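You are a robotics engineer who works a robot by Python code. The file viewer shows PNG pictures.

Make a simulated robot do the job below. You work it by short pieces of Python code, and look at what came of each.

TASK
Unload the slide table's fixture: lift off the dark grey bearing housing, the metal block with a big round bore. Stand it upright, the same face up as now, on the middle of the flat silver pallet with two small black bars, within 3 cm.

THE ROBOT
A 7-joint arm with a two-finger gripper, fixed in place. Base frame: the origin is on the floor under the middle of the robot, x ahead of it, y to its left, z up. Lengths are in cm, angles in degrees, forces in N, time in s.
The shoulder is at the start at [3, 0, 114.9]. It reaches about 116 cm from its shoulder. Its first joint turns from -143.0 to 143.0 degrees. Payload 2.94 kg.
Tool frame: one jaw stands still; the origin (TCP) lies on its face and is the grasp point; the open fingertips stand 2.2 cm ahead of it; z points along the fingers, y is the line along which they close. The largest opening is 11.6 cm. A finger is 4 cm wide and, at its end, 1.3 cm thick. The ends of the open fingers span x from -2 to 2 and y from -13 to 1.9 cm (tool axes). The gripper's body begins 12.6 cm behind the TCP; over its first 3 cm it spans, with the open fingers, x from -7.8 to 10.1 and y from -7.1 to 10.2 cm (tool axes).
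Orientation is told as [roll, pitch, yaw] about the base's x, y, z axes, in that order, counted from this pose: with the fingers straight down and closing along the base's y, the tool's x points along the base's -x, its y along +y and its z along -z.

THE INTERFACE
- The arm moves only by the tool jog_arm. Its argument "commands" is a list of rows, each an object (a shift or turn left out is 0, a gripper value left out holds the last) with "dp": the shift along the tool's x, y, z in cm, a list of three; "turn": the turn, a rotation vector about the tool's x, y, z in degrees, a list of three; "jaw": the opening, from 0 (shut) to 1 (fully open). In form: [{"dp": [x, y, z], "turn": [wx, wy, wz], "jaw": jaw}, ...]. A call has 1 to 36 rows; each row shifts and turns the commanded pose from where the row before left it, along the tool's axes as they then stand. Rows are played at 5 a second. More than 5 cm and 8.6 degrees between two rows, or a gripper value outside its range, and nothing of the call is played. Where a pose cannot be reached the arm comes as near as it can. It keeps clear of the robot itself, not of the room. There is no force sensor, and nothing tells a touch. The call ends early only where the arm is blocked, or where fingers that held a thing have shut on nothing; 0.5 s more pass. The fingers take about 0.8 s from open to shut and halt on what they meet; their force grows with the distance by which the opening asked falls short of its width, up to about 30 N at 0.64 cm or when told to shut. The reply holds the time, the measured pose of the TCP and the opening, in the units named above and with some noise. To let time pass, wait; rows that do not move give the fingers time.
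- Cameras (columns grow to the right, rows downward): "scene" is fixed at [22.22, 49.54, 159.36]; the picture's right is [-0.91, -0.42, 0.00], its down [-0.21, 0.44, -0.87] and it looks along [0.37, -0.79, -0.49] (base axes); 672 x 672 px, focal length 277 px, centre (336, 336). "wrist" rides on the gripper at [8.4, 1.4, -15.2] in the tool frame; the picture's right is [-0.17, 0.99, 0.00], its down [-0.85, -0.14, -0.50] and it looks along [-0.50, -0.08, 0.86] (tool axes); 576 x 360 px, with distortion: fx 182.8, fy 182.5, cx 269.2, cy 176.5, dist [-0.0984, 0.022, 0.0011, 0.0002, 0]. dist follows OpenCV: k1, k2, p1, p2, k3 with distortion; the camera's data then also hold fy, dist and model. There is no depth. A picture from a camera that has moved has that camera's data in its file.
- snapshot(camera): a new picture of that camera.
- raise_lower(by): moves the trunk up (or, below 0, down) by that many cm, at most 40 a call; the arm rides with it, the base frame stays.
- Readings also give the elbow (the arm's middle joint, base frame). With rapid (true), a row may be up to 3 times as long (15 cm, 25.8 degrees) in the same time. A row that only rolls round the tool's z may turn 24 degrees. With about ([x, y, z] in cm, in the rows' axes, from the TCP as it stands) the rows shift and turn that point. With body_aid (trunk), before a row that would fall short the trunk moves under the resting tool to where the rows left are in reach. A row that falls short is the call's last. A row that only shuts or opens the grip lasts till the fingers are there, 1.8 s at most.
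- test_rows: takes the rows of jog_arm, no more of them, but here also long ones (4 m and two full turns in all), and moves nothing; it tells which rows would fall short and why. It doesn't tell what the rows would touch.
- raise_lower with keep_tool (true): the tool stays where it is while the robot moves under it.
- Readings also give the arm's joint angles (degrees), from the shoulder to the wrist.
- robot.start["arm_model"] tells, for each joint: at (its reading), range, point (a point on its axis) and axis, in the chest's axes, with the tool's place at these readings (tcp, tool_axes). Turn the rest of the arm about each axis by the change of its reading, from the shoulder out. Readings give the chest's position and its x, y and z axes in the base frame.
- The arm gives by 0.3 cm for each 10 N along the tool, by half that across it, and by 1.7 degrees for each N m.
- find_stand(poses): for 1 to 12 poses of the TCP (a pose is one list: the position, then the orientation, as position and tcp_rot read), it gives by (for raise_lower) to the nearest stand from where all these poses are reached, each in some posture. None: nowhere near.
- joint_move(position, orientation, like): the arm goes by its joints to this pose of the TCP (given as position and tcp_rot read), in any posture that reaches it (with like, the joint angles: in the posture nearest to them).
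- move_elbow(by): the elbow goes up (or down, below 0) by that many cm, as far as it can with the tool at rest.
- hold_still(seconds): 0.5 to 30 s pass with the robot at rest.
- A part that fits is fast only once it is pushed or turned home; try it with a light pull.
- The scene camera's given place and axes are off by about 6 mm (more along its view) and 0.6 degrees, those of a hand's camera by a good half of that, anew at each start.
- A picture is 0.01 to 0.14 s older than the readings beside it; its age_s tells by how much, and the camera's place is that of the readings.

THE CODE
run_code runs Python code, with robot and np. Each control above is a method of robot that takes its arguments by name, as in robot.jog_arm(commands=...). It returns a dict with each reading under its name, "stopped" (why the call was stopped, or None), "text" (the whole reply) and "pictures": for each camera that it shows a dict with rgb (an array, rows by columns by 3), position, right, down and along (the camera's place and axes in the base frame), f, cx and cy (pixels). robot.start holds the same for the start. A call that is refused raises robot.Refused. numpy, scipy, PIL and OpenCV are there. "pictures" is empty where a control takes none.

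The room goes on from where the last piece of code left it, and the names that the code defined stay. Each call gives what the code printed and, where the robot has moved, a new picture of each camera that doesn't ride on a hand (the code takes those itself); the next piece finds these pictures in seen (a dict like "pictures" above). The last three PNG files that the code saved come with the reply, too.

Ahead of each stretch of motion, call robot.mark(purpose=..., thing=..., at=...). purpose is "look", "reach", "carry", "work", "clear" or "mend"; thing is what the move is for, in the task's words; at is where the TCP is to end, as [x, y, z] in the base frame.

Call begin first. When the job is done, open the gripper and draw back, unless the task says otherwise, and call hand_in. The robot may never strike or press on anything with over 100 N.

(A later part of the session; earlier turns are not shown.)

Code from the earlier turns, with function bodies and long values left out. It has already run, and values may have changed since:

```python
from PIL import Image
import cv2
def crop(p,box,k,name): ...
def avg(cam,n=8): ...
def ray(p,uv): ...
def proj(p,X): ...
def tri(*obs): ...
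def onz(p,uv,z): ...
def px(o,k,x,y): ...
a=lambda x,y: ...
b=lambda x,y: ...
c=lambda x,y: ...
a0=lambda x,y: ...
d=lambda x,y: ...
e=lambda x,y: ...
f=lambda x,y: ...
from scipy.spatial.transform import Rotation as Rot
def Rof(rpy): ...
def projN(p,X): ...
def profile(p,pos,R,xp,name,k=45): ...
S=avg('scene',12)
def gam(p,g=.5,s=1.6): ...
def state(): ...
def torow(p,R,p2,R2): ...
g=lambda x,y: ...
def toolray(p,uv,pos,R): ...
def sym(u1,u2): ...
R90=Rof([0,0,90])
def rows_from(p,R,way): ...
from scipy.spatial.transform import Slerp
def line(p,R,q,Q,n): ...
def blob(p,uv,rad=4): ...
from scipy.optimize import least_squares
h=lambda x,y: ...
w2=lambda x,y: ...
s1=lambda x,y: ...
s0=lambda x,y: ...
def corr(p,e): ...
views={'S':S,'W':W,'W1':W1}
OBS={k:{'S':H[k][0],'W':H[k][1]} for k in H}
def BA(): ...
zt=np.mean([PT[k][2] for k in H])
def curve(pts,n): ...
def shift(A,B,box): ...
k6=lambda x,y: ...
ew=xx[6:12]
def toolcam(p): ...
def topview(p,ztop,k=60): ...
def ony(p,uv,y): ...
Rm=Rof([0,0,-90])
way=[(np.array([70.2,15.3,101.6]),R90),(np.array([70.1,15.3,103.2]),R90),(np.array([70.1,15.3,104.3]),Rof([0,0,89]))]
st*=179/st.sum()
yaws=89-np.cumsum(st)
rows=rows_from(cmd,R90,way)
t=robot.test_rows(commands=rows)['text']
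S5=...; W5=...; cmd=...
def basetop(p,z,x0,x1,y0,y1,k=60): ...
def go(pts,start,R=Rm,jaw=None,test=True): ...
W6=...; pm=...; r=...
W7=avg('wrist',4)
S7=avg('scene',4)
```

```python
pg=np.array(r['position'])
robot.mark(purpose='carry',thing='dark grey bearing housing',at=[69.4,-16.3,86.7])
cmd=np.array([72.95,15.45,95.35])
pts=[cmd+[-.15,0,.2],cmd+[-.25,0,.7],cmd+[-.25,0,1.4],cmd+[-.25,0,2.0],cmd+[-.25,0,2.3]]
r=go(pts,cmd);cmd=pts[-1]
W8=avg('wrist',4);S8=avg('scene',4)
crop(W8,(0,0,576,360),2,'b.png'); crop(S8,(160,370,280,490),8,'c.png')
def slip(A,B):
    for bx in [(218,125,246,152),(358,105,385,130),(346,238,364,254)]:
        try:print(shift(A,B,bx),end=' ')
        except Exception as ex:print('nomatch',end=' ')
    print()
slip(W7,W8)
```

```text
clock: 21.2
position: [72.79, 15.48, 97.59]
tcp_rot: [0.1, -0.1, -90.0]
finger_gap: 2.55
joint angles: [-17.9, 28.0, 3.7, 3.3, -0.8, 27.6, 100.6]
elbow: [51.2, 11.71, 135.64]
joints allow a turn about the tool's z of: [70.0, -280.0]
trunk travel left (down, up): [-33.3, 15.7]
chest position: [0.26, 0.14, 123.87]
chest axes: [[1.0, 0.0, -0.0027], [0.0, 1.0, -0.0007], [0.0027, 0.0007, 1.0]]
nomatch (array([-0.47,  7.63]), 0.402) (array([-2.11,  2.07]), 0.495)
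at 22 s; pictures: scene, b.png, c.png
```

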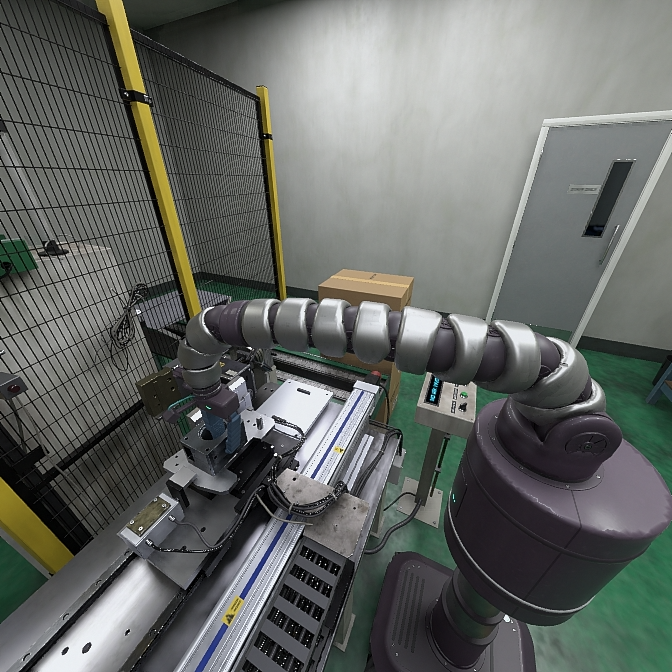

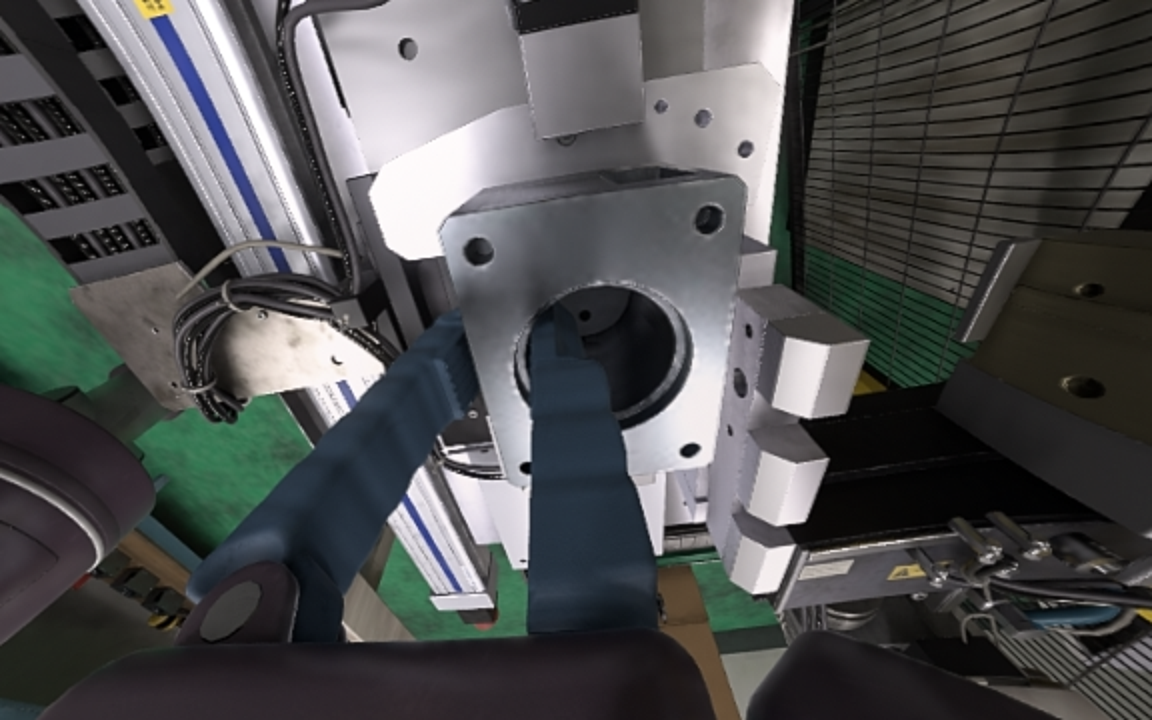

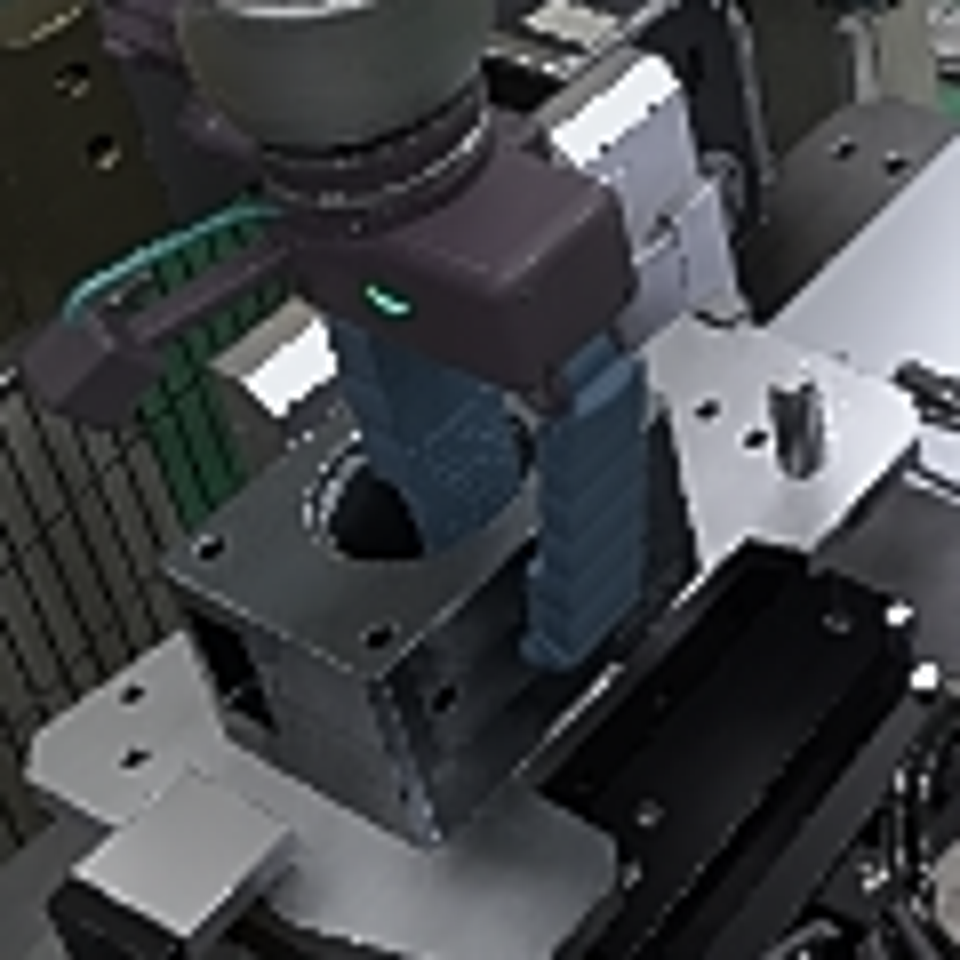

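```python
print('finger',shift(W7,W8,(190,178,228,215)),shift(W7,W8,(150,215,200,262)),shift(W7,W8,(88,268,125,300)))
for V in (W6,W7,W8):print(V['position'],V['right'],V['age_s'])
def holes(V,qs):
    out=[]
    for q,rad in qs: out.append(blob(V,w2(*q),rad))
    return out
crop(gam(W7,.6,1.3),(195,80,405,275),5,'a.png');crop(gam(W8,.6,1.3),(195,80,405,275),5,'b.png');crop(gam(W6,.6,1.3),(195,80,405,275),5,'c.png')
for B in (S5,S7,S8): print('near hole',shift(S5,B,(202,445,214,458)),'far',shift(S5,B,(181,434,192,443)),'bottom',shift(S5,B,(200,464,222,480)))
print(r.keys(),r['stopped'])
```

```text
finger (array([2.26, 2.86]), 0.228) (array([ 3.54, -4.76]), 0.908) (array([-0.12,  0.01]), 0.994)
[ 74.35  23.87 110.43] [ 0.9862 -0.1658 -0.0024] 0.045
[ 74.29  23.82 110.34] [ 0.9868 -0.1613 -0.0132] 0.027
[ 74.115   23.8725 112.775 ] [ 0.986075 -0.166225 -0.0013  ] 0.048
near hole (array([0., 0.]), 1.0) far (array([0., 0.]), 1.0) bottom (array([0., 0.]), 1.0)
near hole (array([-0.11,  0.08]), 0.733) far (array([-0.24, -0.17]), 0.904) bottom (array([-0.3 , -0.04]), 0.961)
near hole (array([-0.62, -0.04]), 0.892) far (array([-0.09, -0.45]), 0.857) bottom (array([-0.57, -0.15]), 0.959)
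dict_keys(['stopped', 'text', 'clock', 'position', 'tcp_rot', 'finger_gap', 'joint angles', 'elbow', "joints allow a turn about the tool's z of", 'trunk travel left (down, up)', 'chest position', 'chest axes', 'pictures']) None
at 22 s; pictures: a.png, b.png, c.png
```

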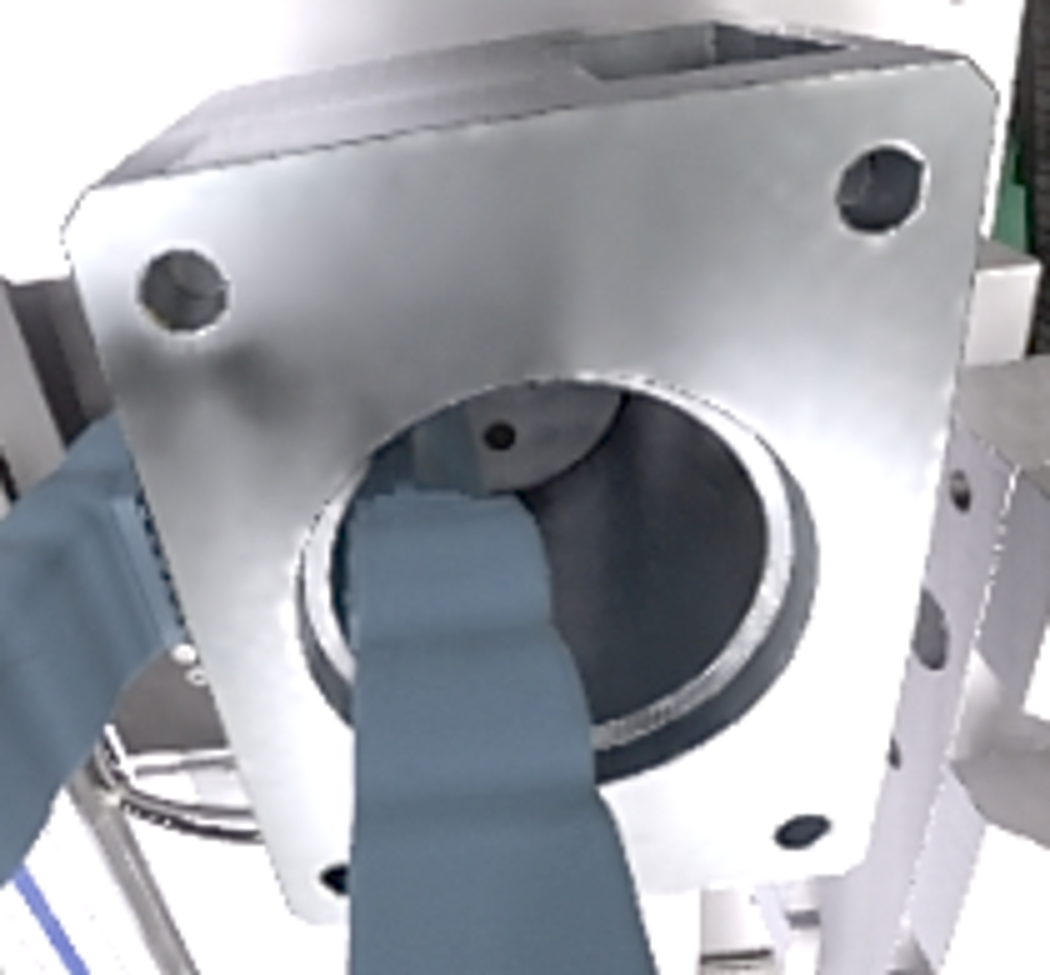

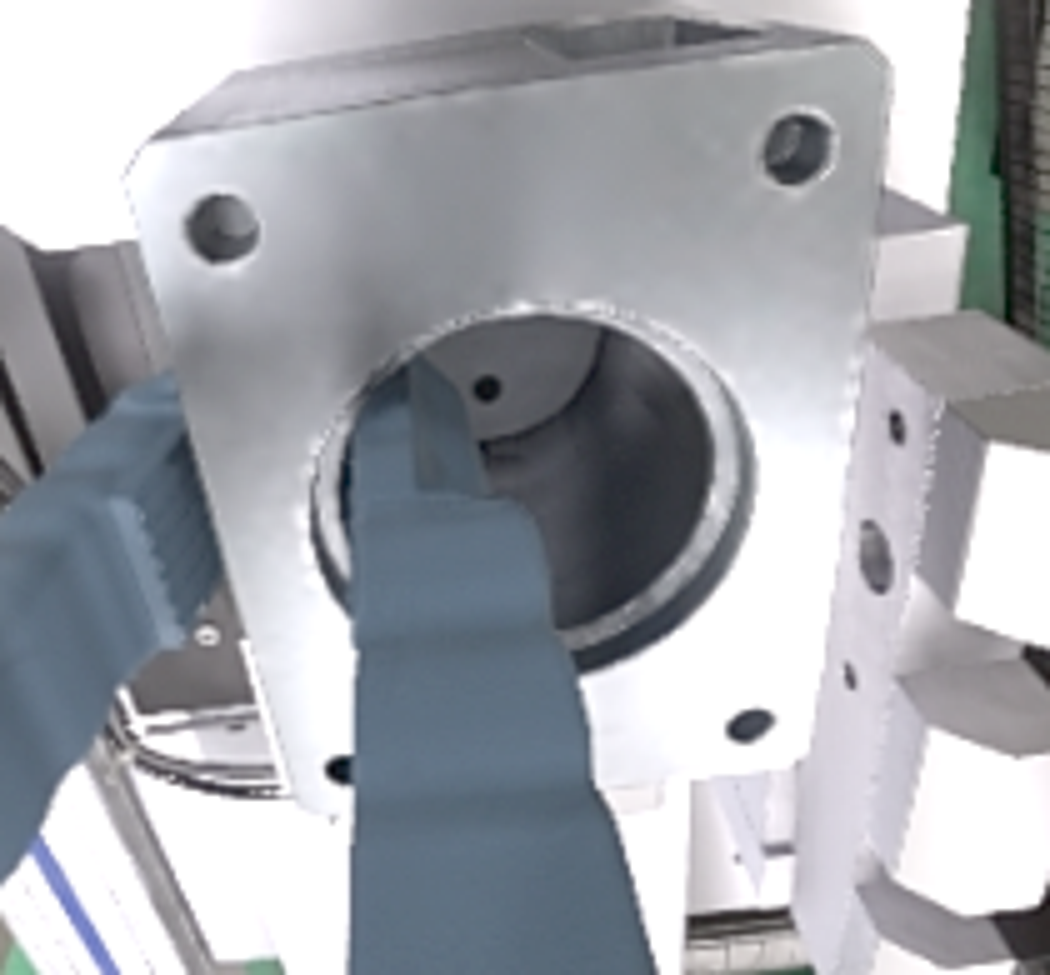

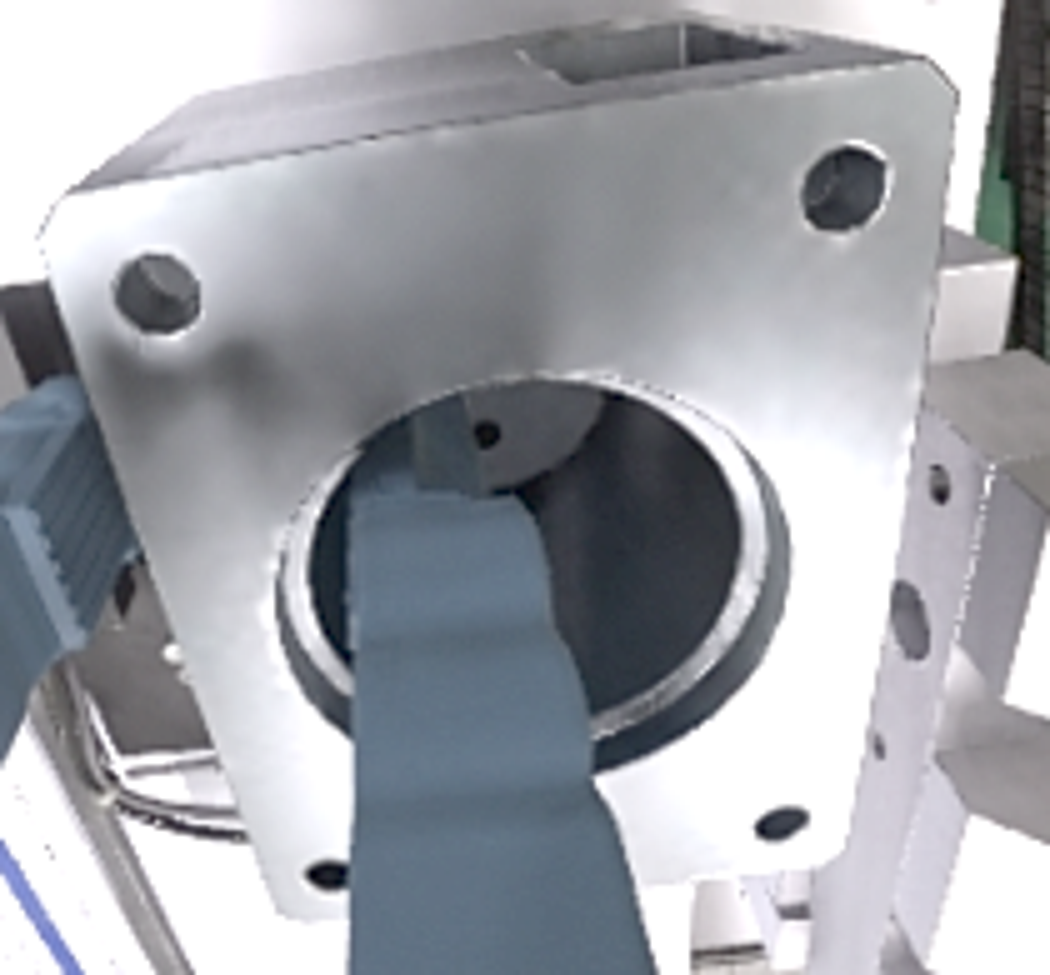

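```python
r=robot.hold_still(seconds=0.5);print(r['text'])
W9=avg('wrist',4);S9=avg('scene',4)
m5=lambda x,y:px((195,80),5,x,y); m6=lambda x,y:px((210,70),6,x,y)
HM=np.array([[-3.8,5.25,0],[3.8,5.25,0],[3.8,-5.25,0],[-3.8,-5.25,0]])
def pnp(cam,uvs,x0,Rb=np.eye(3)):
    def res(x):
        R=Rb@Rot.from_rotvec(x[3:],degrees=True).as_matrix()
        return np.concatenate([proj(cam,x[:3]+R@m)-uv for m,uv in zip(HM,uvs) if uv is not None])
    s=least_squares(res,np.r_[x0,0,0,0]);return s.x.round(2),round(float(np.abs(s.fun).max()),2)
D={'W5':(W5,[m6(139,242),m6(612,161),m6(639,706),m6(269,755)]),'W6':(W6,[m5(158,294),m5(846,187),m5(782,823),m5(327,875)]),'W7':(W7,[m5(184,291),m5(881,189),m5(803,831),m5(344,878)]),'W8':(W8,[m5(222,229),m5(798,148),m5(750,725),m5(346,769)])}
for k,(V,u) in D.items():
    print(k,'tool',pnp(toolcam(V),u,[0,2.5,-3],Rm.T),'base',pnp(corr(V,ew),u,[75,15,100]))
slip(W8,W9)
print(shift(W8,W9,(228,112,252,138)),shift(W8,W9,(205,175,228,210)))
Image.fromarray(np.hstack([cv2.resize(gam(V,.6,1.8)[150:230,180:250],None,fx=8,fy=8,interpolation=cv2.INTER_CUBIC) for V in (W7,W9)])).save('a.png')
Image.fromarray(np.hstack([cv2.resize(gam(V,.6,1.8)[410:485,200:255],None,fx=11,fy=11,interpolation=cv2.INTER_CUBIC) for V in (S7,S9)])).save('b.png')
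profile(corr(W5,ew),np.array([74.08,15.13,103.87]),Rof([-.2,-.1,-90]),2,'c.png')
```

```text
clock: 22.1
position: [72.65, 15.48, 97.61]
tcp_rot: [0.0, -0.1, -89.9]
finger_gap: 2.23
joint angles: [-17.9, 28.0, 3.7, 3.2, -0.8, 27.7, 100.6]
elbow: [51.02, 11.53, 135.76]
trunk travel left (down, up): [-33.3, 15.7]
chest position: [0.21, 0.14, 123.87]
chest axes: [[1.0, 0.0001, -0.0022], [-0.0001, 1.0, -0.0007], [0.0022, 0.0007, 1.0]]
W5 tool (array([ 0.37,  1.  ,  3.28,  1.3 , -0.28, -0.21]), 0.26) base (array([ 75.08,  15.55, 100.41,   1.04,  -0.16,  -0.28]), 0.26)
W6 tool (array([ 0.11,  2.08, -5.19,  0.77, -0.14, -0.31]), 0.91) base (array([ 7.5020e+01,  1.5540e+01,  1.0045e+02,  5.6000e-01, -5.0000e-02,
       -3.3000e-01]), 0.91)
W7 tool (array([ 0.09,  2.38, -5.31,  0.56, -0.96, -0.44]), 0.8) base (array([ 75.19,  15.48, 100.46,   0.39,  -0.25,  -0.2 ]), 0.8)
W8 tool (array([ 0.11,  2.42, -2.9 ,  0.87, -0.34, -1.15]), 0.52) base (array([ 75.12,  15.56, 100.49,   0.73,  -0.33,  -1.2 ]), 0.52)
(array([1.23, 0.04]), 0.993) (array([0.47, 0.46]), 0.975) (array([0.12, 0.4 ]), 0.976) 
(array([1.2 , 0.03]), 0.995) (array([ 0.82, -0.09]), 0.976)
at 22 s; pictures: scene, a.png, b.png, c.png
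```

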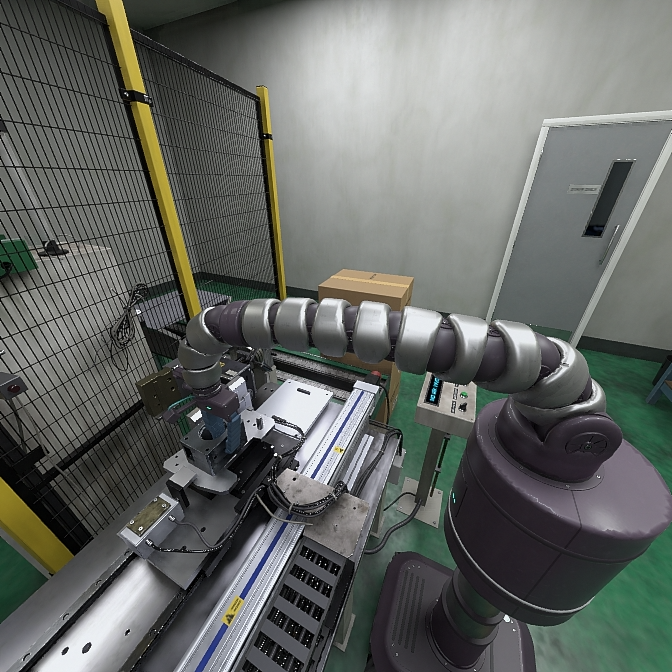

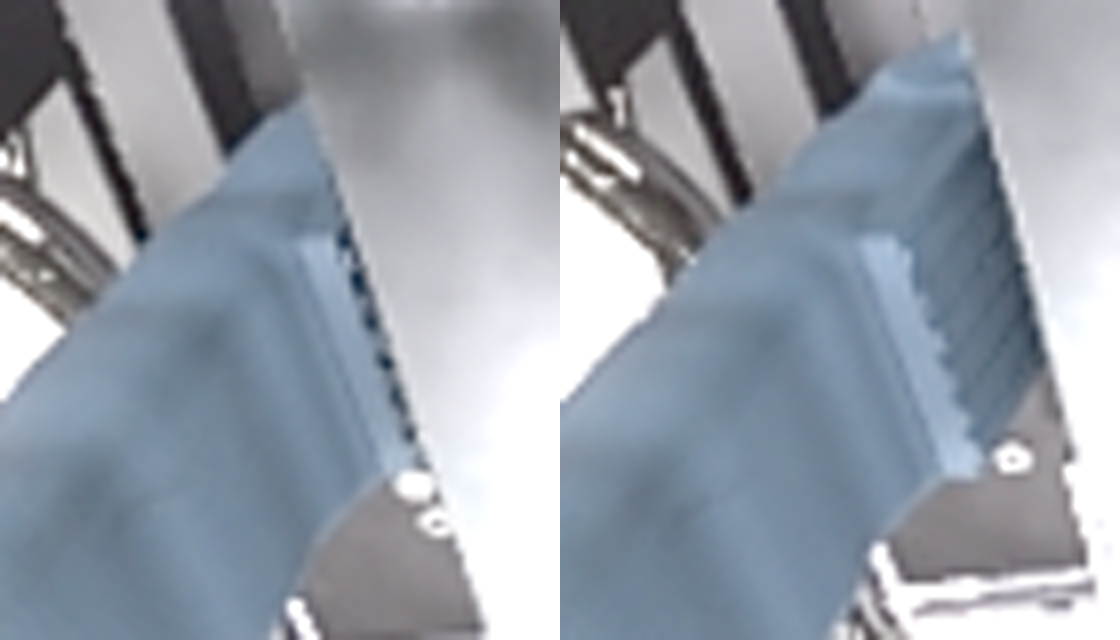

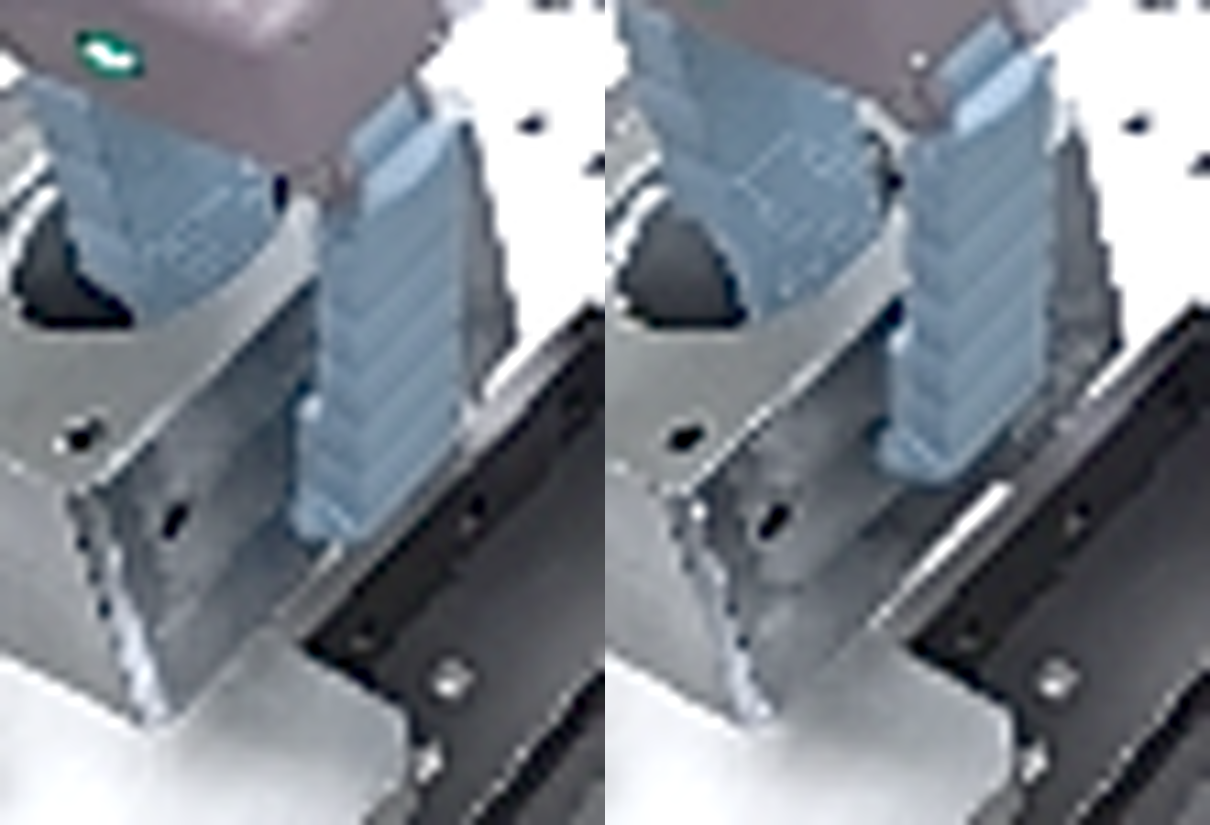

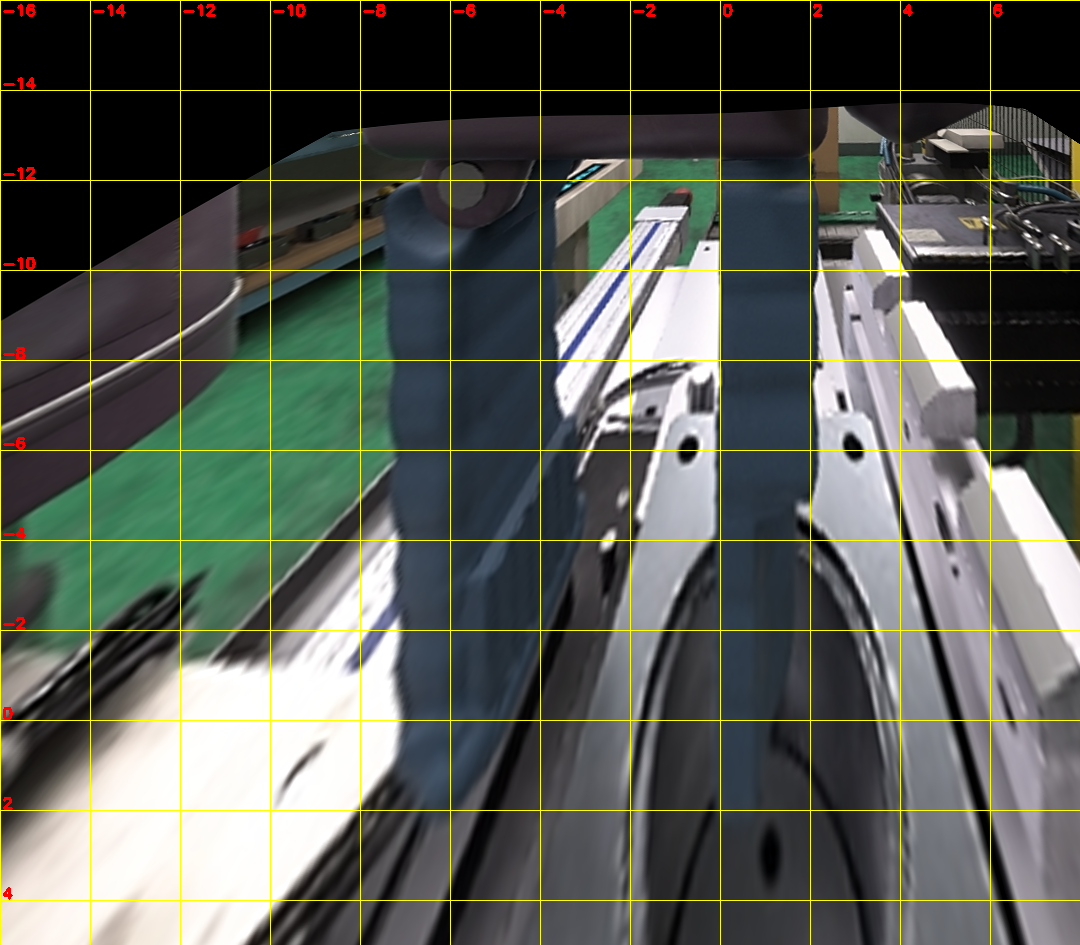

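```python
robot.mark(purpose='mend',thing='dark grey bearing housing',at=[72.75,15.5,95.3])
r=robot.jog_arm(commands=[{'jaw':0.3}]);print(r['position'],r['tcp_rot'],r['finger_gap'])
z0=np.zeros(3)
r=go([[.25,0,-.2],[.35,0,-1.0],[.3,0,-1.9],[.1,0,-2.3]],z0,jaw=0.3,test=False)
r=robot.jog_arm(commands=[{'jaw':0.0},{'jaw':0.0},{'jaw':0.0}]);print(r['text']);pg=np.array(r['position'])
WA=avg('wrist',2);SA=avg('scene',4)
robot.mark(purpose='carry',thing='dark grey bearing housing',at=[69.4,-16.3,86.7])
r=go([[0,0,.2],[0,0,.55],[0,0,.95],[0,0,1.2]],z0,jaw=0.0,test=False)
WBs=[robot.snapshot(camera='wrist')['pictures']['wrist'] for _ in range(3)];WB=WBs[-1];SB=avg('scene',4)
for V in WBs: slip(WA,V);print(V['position'])
crop(WA,(0,0,576,360),2,'a.png');crop(WB,(0,0,576,360),2,'b.png'); crop(SB,(160,370,280,490),8,'c.png')
```

```text
[72.76, 15.39, 97.73] [-0.2, 0.0, -89.9] 3.47
clock: 24.3
position: [72.7, 15.4, 95.37]
tcp_rot: [-0.2, 0.0, -89.9]
finger_gap: 3.47
joint angles: [-17.8, 29.0, 3.7, 2.8, -0.4, 27.4, 100.6]
elbow: [51.36, 11.43, 133.77]
joints allow a turn about the tool's z of: [70.0, -280.0]
trunk travel left (down, up): [-33.3, 15.7]
chest position: [0.25, 0.14, 123.87]
chest axes: [[1.0, 0.0, -0.0025], [0.0, 1.0, -0.0007], [0.0025, 0.0007, 1.0]]
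clock: 25.5
position: [72.71, 15.42, 95.47]
tcp_rot: [-0.8, 0.2, -90.1]
finger_gap: 2.27
joint angles: [-17.6, 29.4, 3.6, 2.1, 0.0, 28.1, 100.4]
elbow: [51.51, 11.39, 133.35]
joints allow a turn about the tool's z of: [70.0, -280.0]
trunk travel left (down, up): [-33.3, 15.7]
chest position: [0.35, 0.14, 123.8]
chest axes: [[1.0, 0.0001, -0.0017], [-0.0001, 1.0, -0.0006], [0.0017, 0.0006, 1.0]]
clock: 26.8
position: [72.78, 15.51, 95.94]
tcp_rot: [-1.2, -0.2, -90.0]
finger_gap: 2.27
joint angles: [-17.5, 29.4, 3.5, 1.7, -0.1, 28.7, 100.5]
elbow: [51.63, 11.34, 133.43]
joints allow a turn about the tool's z of: [70.0, -280.0]
trunk travel left (down, up): [-33.3, 15.7]
chest position: [0.47, 0.06, 123.8]
chest axes: [[1.0, 0.0, -0.0036], [0.0, 1.0, -0.001], [0.0036, 0.001, 1.0]]
(array([0.21, 0.02]), 0.989) (array([-0.16, -0.24]), 0.977) (array([ 0.17, -0.34]), 0.992) 
[ 74.65  24.   110.95]
(array([0.21, 0.02]), 0.989) (array([-0.16, -0.23]), 0.977) (array([ 0.17, -0.34]), 0.992) 
[ 74.65  24.   110.95]
(array([0.21, 0.01]), 0.989) (array([-0.14, -0.23]), 0.977) (array([ 0.17, -0.33]), 0.992) 
[ 74.65  24.   110.95]
at 27 s; pictures: scene, a.png, b.png, c.png
```

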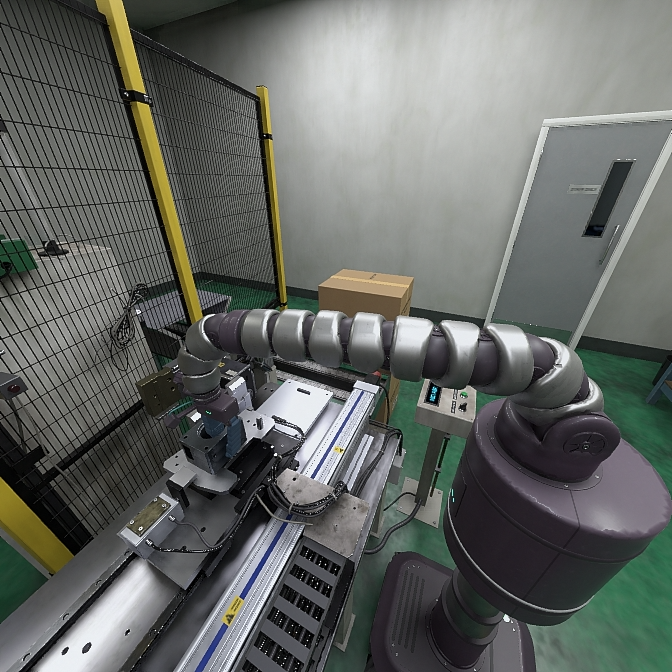

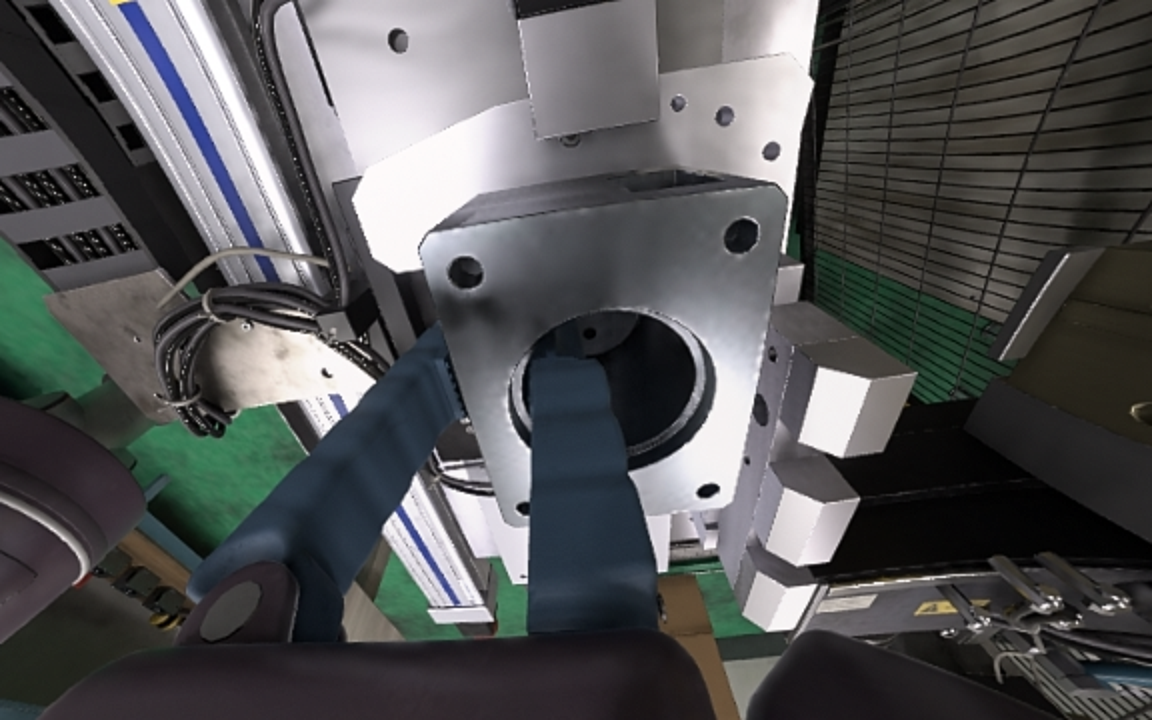

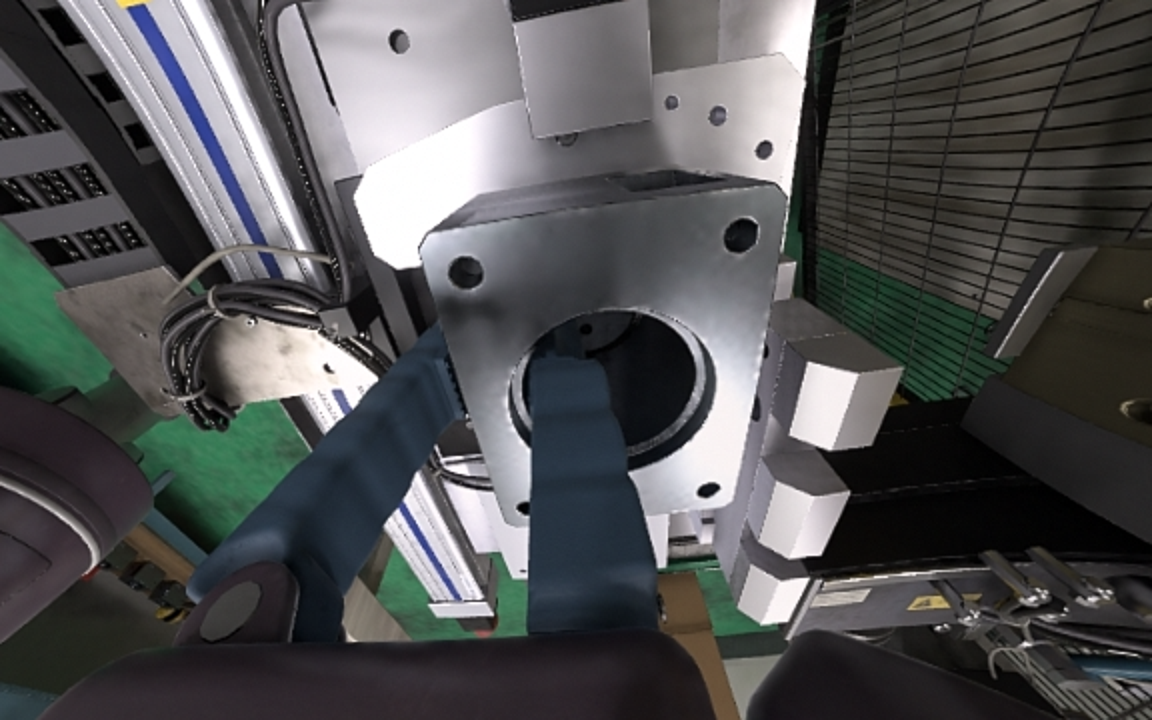

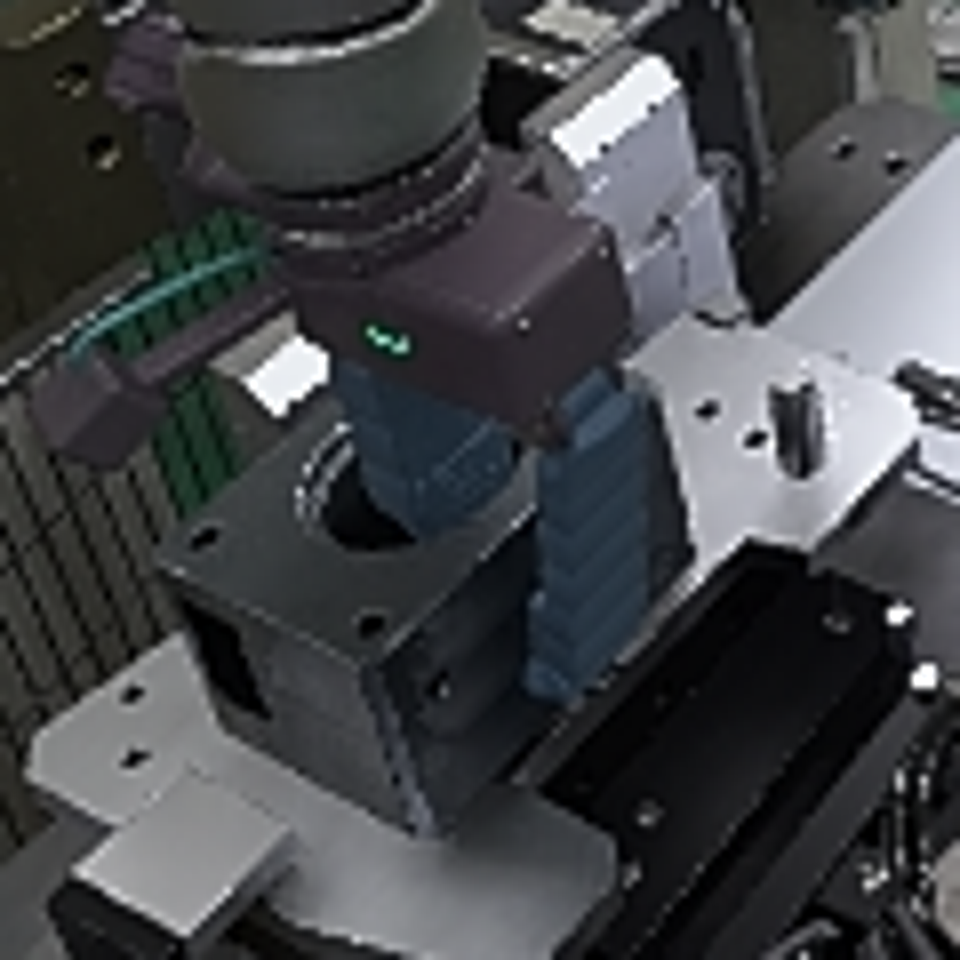

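```python
r=go(curve([z0,[0,0,2.0]],4),z0,jaw=0.0,test=False)
WC=avg('wrist',2);slip(WA,WC)
def held(V):
    try:
        s,cc=shift(WA,V,(218,125,246,152));return cc>.85 and np.linalg.norm(s)<2
    except Exception:return False
if held(WC) and r['stopped'] is None:
    Rc=Rof([1.0,0.1,-90])
    rows=rows_from(z0,Rm,line(z0,Rm,[-.3,0,4.5],Rc,7))
    for q in rows:q['jaw']=0.0
    r=robot.jog_arm(commands=rows);print(r['text'])
    WC=avg('wrist',2);slip(WA,WC)
SC=avg('scene',4)
crop(WC,(0,0,576,360),2,'b.png'); crop(SC,(150,350,350,500),6,'c.png')
```

```text
clock: 28.1
position: [72.95, 15.58, 98.59]
tcp_rot: [-0.7, 0.0, -89.9]
finger_gap: 2.27
joint angles: [-17.6, 28.1, 3.5, 2.6, -0.6, 28.6, 100.7]
elbow: [51.03, 11.58, 135.92]
joints allow a turn about the tool's z of: [70.0, -280.0]
trunk travel left (down, up): [-33.3, 15.7]
chest position: [0.5, 0.06, 123.8]
chest axes: [[1.0, 0.0, -0.004], [0.0, 1.0, -0.0011], [0.004, 0.0011, 1.0]]
(array([ 0.15, -0.  ]), 0.992) (array([-0.19, -0.3 ]), 0.977) (array([ 0.17, -0.41]), 0.992) 
clock: 29.9
position: [72.59, 15.45, 102.99]
tcp_rot: [0.7, -0.2, -90.0]
finger_gap: 2.27
joint angles: [-17.6, 25.8, 3.4, 4.1, -1.7, 28.4, 101.2]
elbow: [50.26, 11.19, 140.36]
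joints allow a turn about the tool's z of: [70.0, -280.0]
trunk travel left (down, up): [-33.3, 15.7]
chest position: [0.49, 0.06, 123.8]
chest axes: [[1.0, 0.0, -0.0039], [0.0, 1.0, -0.001], [0.0039, 0.001, 1.0]]
(array([ 0.11, -0.06]), 0.99) (array([-0.32, -0.4 ]), 0.972) (array([ 0.19, -0.48]), 0.986)
at 30 s; pictures: scene, b.png, c.png
```

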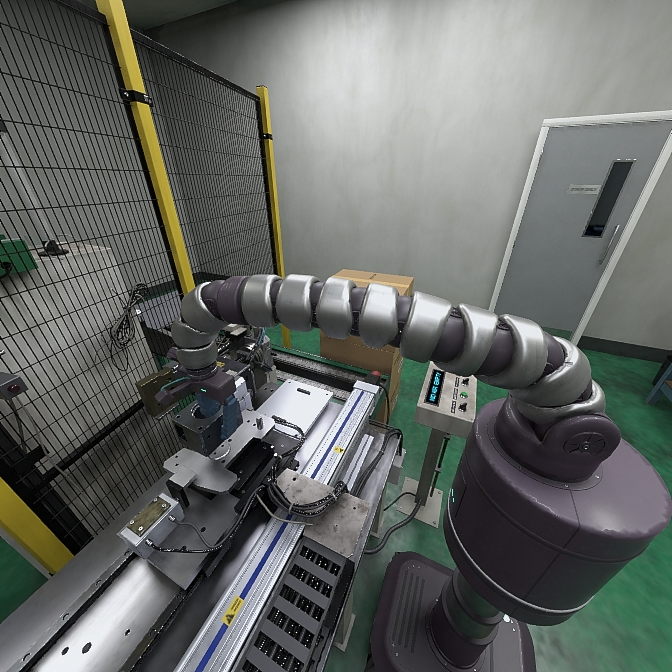

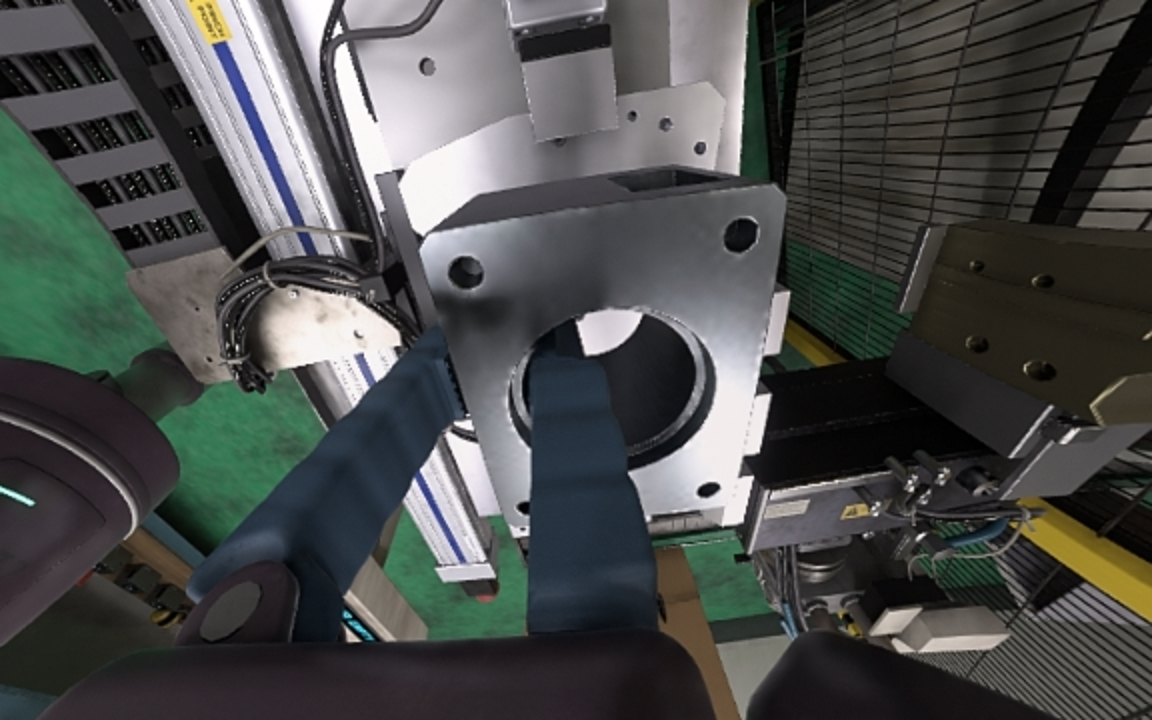

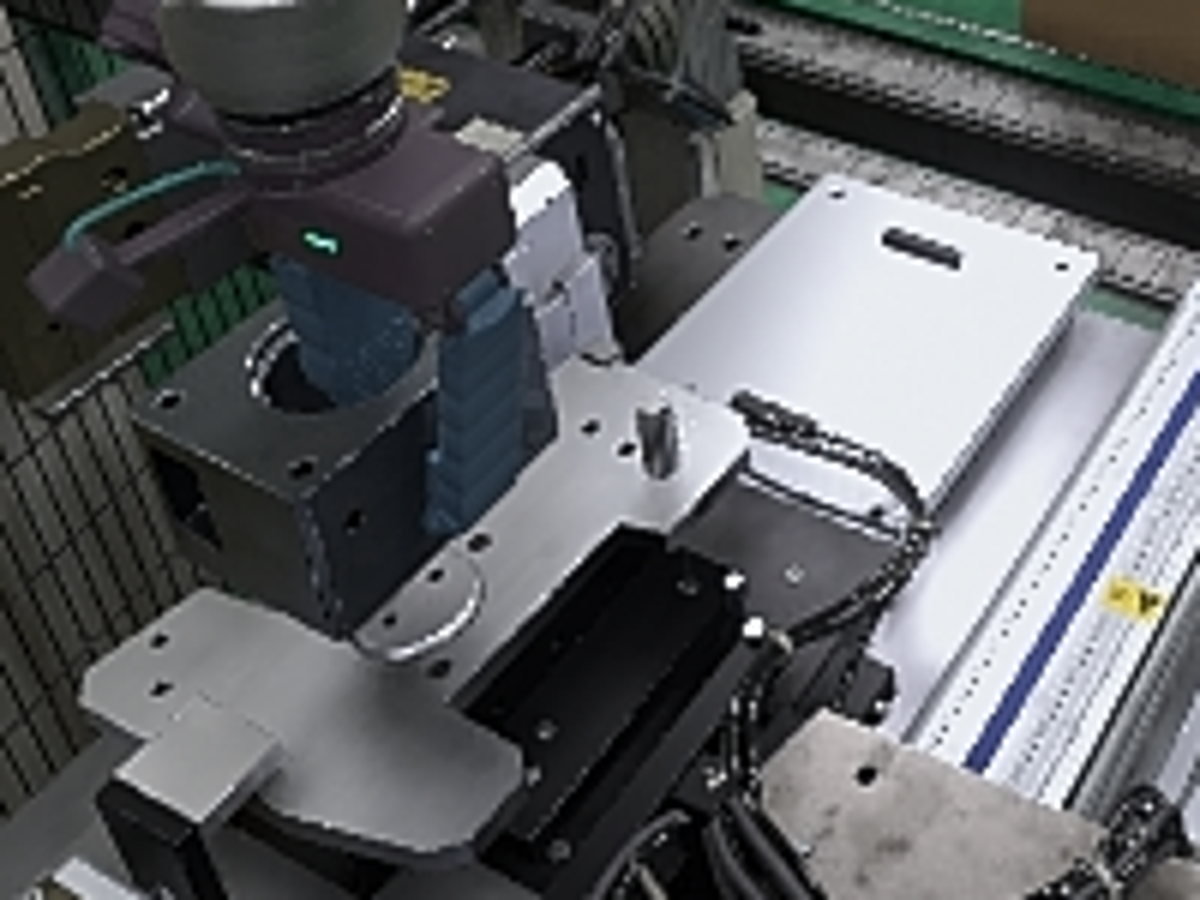

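```python
views['W5']=W5
for k,q in zip(['near +y','far +y','far -y','near -y'],D['W5'][1]):OBS[k]['W5']=q
OBS['pal near']['W5']=m6(287,1151)
OBS['pal near+']={'S':d(612,845),'W5':m6(177,821)}
vs,xx,PT=BA();ew=xx[6:12]
zp=np.mean([PT[k][2] for k in ('pal near','pal far')])
hs=np.array([PT['pal near'],PT['pal far'],PT['pal near+'],onz(vs['W'],c(785,580),zp)]);pc=hs.mean(0);print(hs.round(2),pc)
assert np.linalg.norm(pc-[72,-16.3,83.35])<.6
pm=np.array(r['position']);Rn=Rof(r['tcp_rot']);Rt=Rof([-.6,.1,-89.5])
tx,ty=pc[0]-2.62,pc[1]+.05
pts=curve([pm,[71.2,3,103],[69.9,-8,102.3],[tx+.1,ty+1.6,98.5],[tx,ty,94],[tx,ty,89.4]],24)
sl=Slerp([0,1],Rot.from_matrix([Rn,Rt]))
rows=rows_from(pm,Rn,[(q,sl(min(1,(i+1)/14)).as_matrix()) for i,q in enumerate(pts)])
for q in rows:q['jaw']=0.0
robot.mark(purpose='carry',thing='dark grey bearing housing',at=[float(tx),float(ty),86.9])
r=robot.jog_arm(commands=rows);print(r['text'])
WD=avg('wrist',4);slip(WA,WD);SD=avg('scene',6)
crop(WD,(0,0,576,360),2,'b.png'); crop(SD,(240,340,350,450),10,'c.png')
```

```text
cost 8.479769958671104 [-0.1   0.12  0.93  0.1  -0.3  -0.14  0.01  0.27  0.29 -0.21  0.16 -0.04]
near -y [ 71.47  10.25 100.5 ]
near +y [ 71.48  20.64 100.53]
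far +y [ 79.06  20.64 100.53]
far -y [ 79.05  10.26 100.51]
pin [70.23  3.44 96.24]
platehole [75.39  3.14 92.04]
brackethole [53.92 10.37 86.1 ]
t3+low [83.47 14.73 99.14]
t3-low [83.42 10.84 99.09]
pal near [ 63.17 -27.62  83.49]
pal far [ 81.26 -27.62  83.48]
pal near+ [63.2  -4.58 83.51]
[[ 63.17 -27.62  83.49]
 [ 81.26 -27.62  83.48]
 [ 63.2   -4.58  83.51]
 [ 81.17  -4.59  83.48]] [ 72.19974124 -16.10104538  83.48949984]
clock: 35.7
position: [69.59, -16.04, 89.31]
tcp_rot: [-0.3, 0.2, -89.7]
finger_gap: 2.27
joint angles: [-1.3, 28.6, 10.5, 6.4, -1.5, 22.8, 70.7]
elbow: [51.17, -9.62, 131.75]
joints allow a turn about the tool's z of: [100.0, -260.0]
trunk travel left (down, up): [-33.3, 15.7]
chest position: [0.46, -0.04, 123.75]
chest axes: [[1.0, 0.0, -0.0038], [0.0, 1.0, 0.0009], [0.0038, -0.0009, 1.0]]
(array([ 0.05, -0.08]), 0.795) (array([-0.57, -0.57]), 0.949) (array([ 0.23, -0.77]), 0.99)
at 36 s; pictures: scene, b.png, c.png
```

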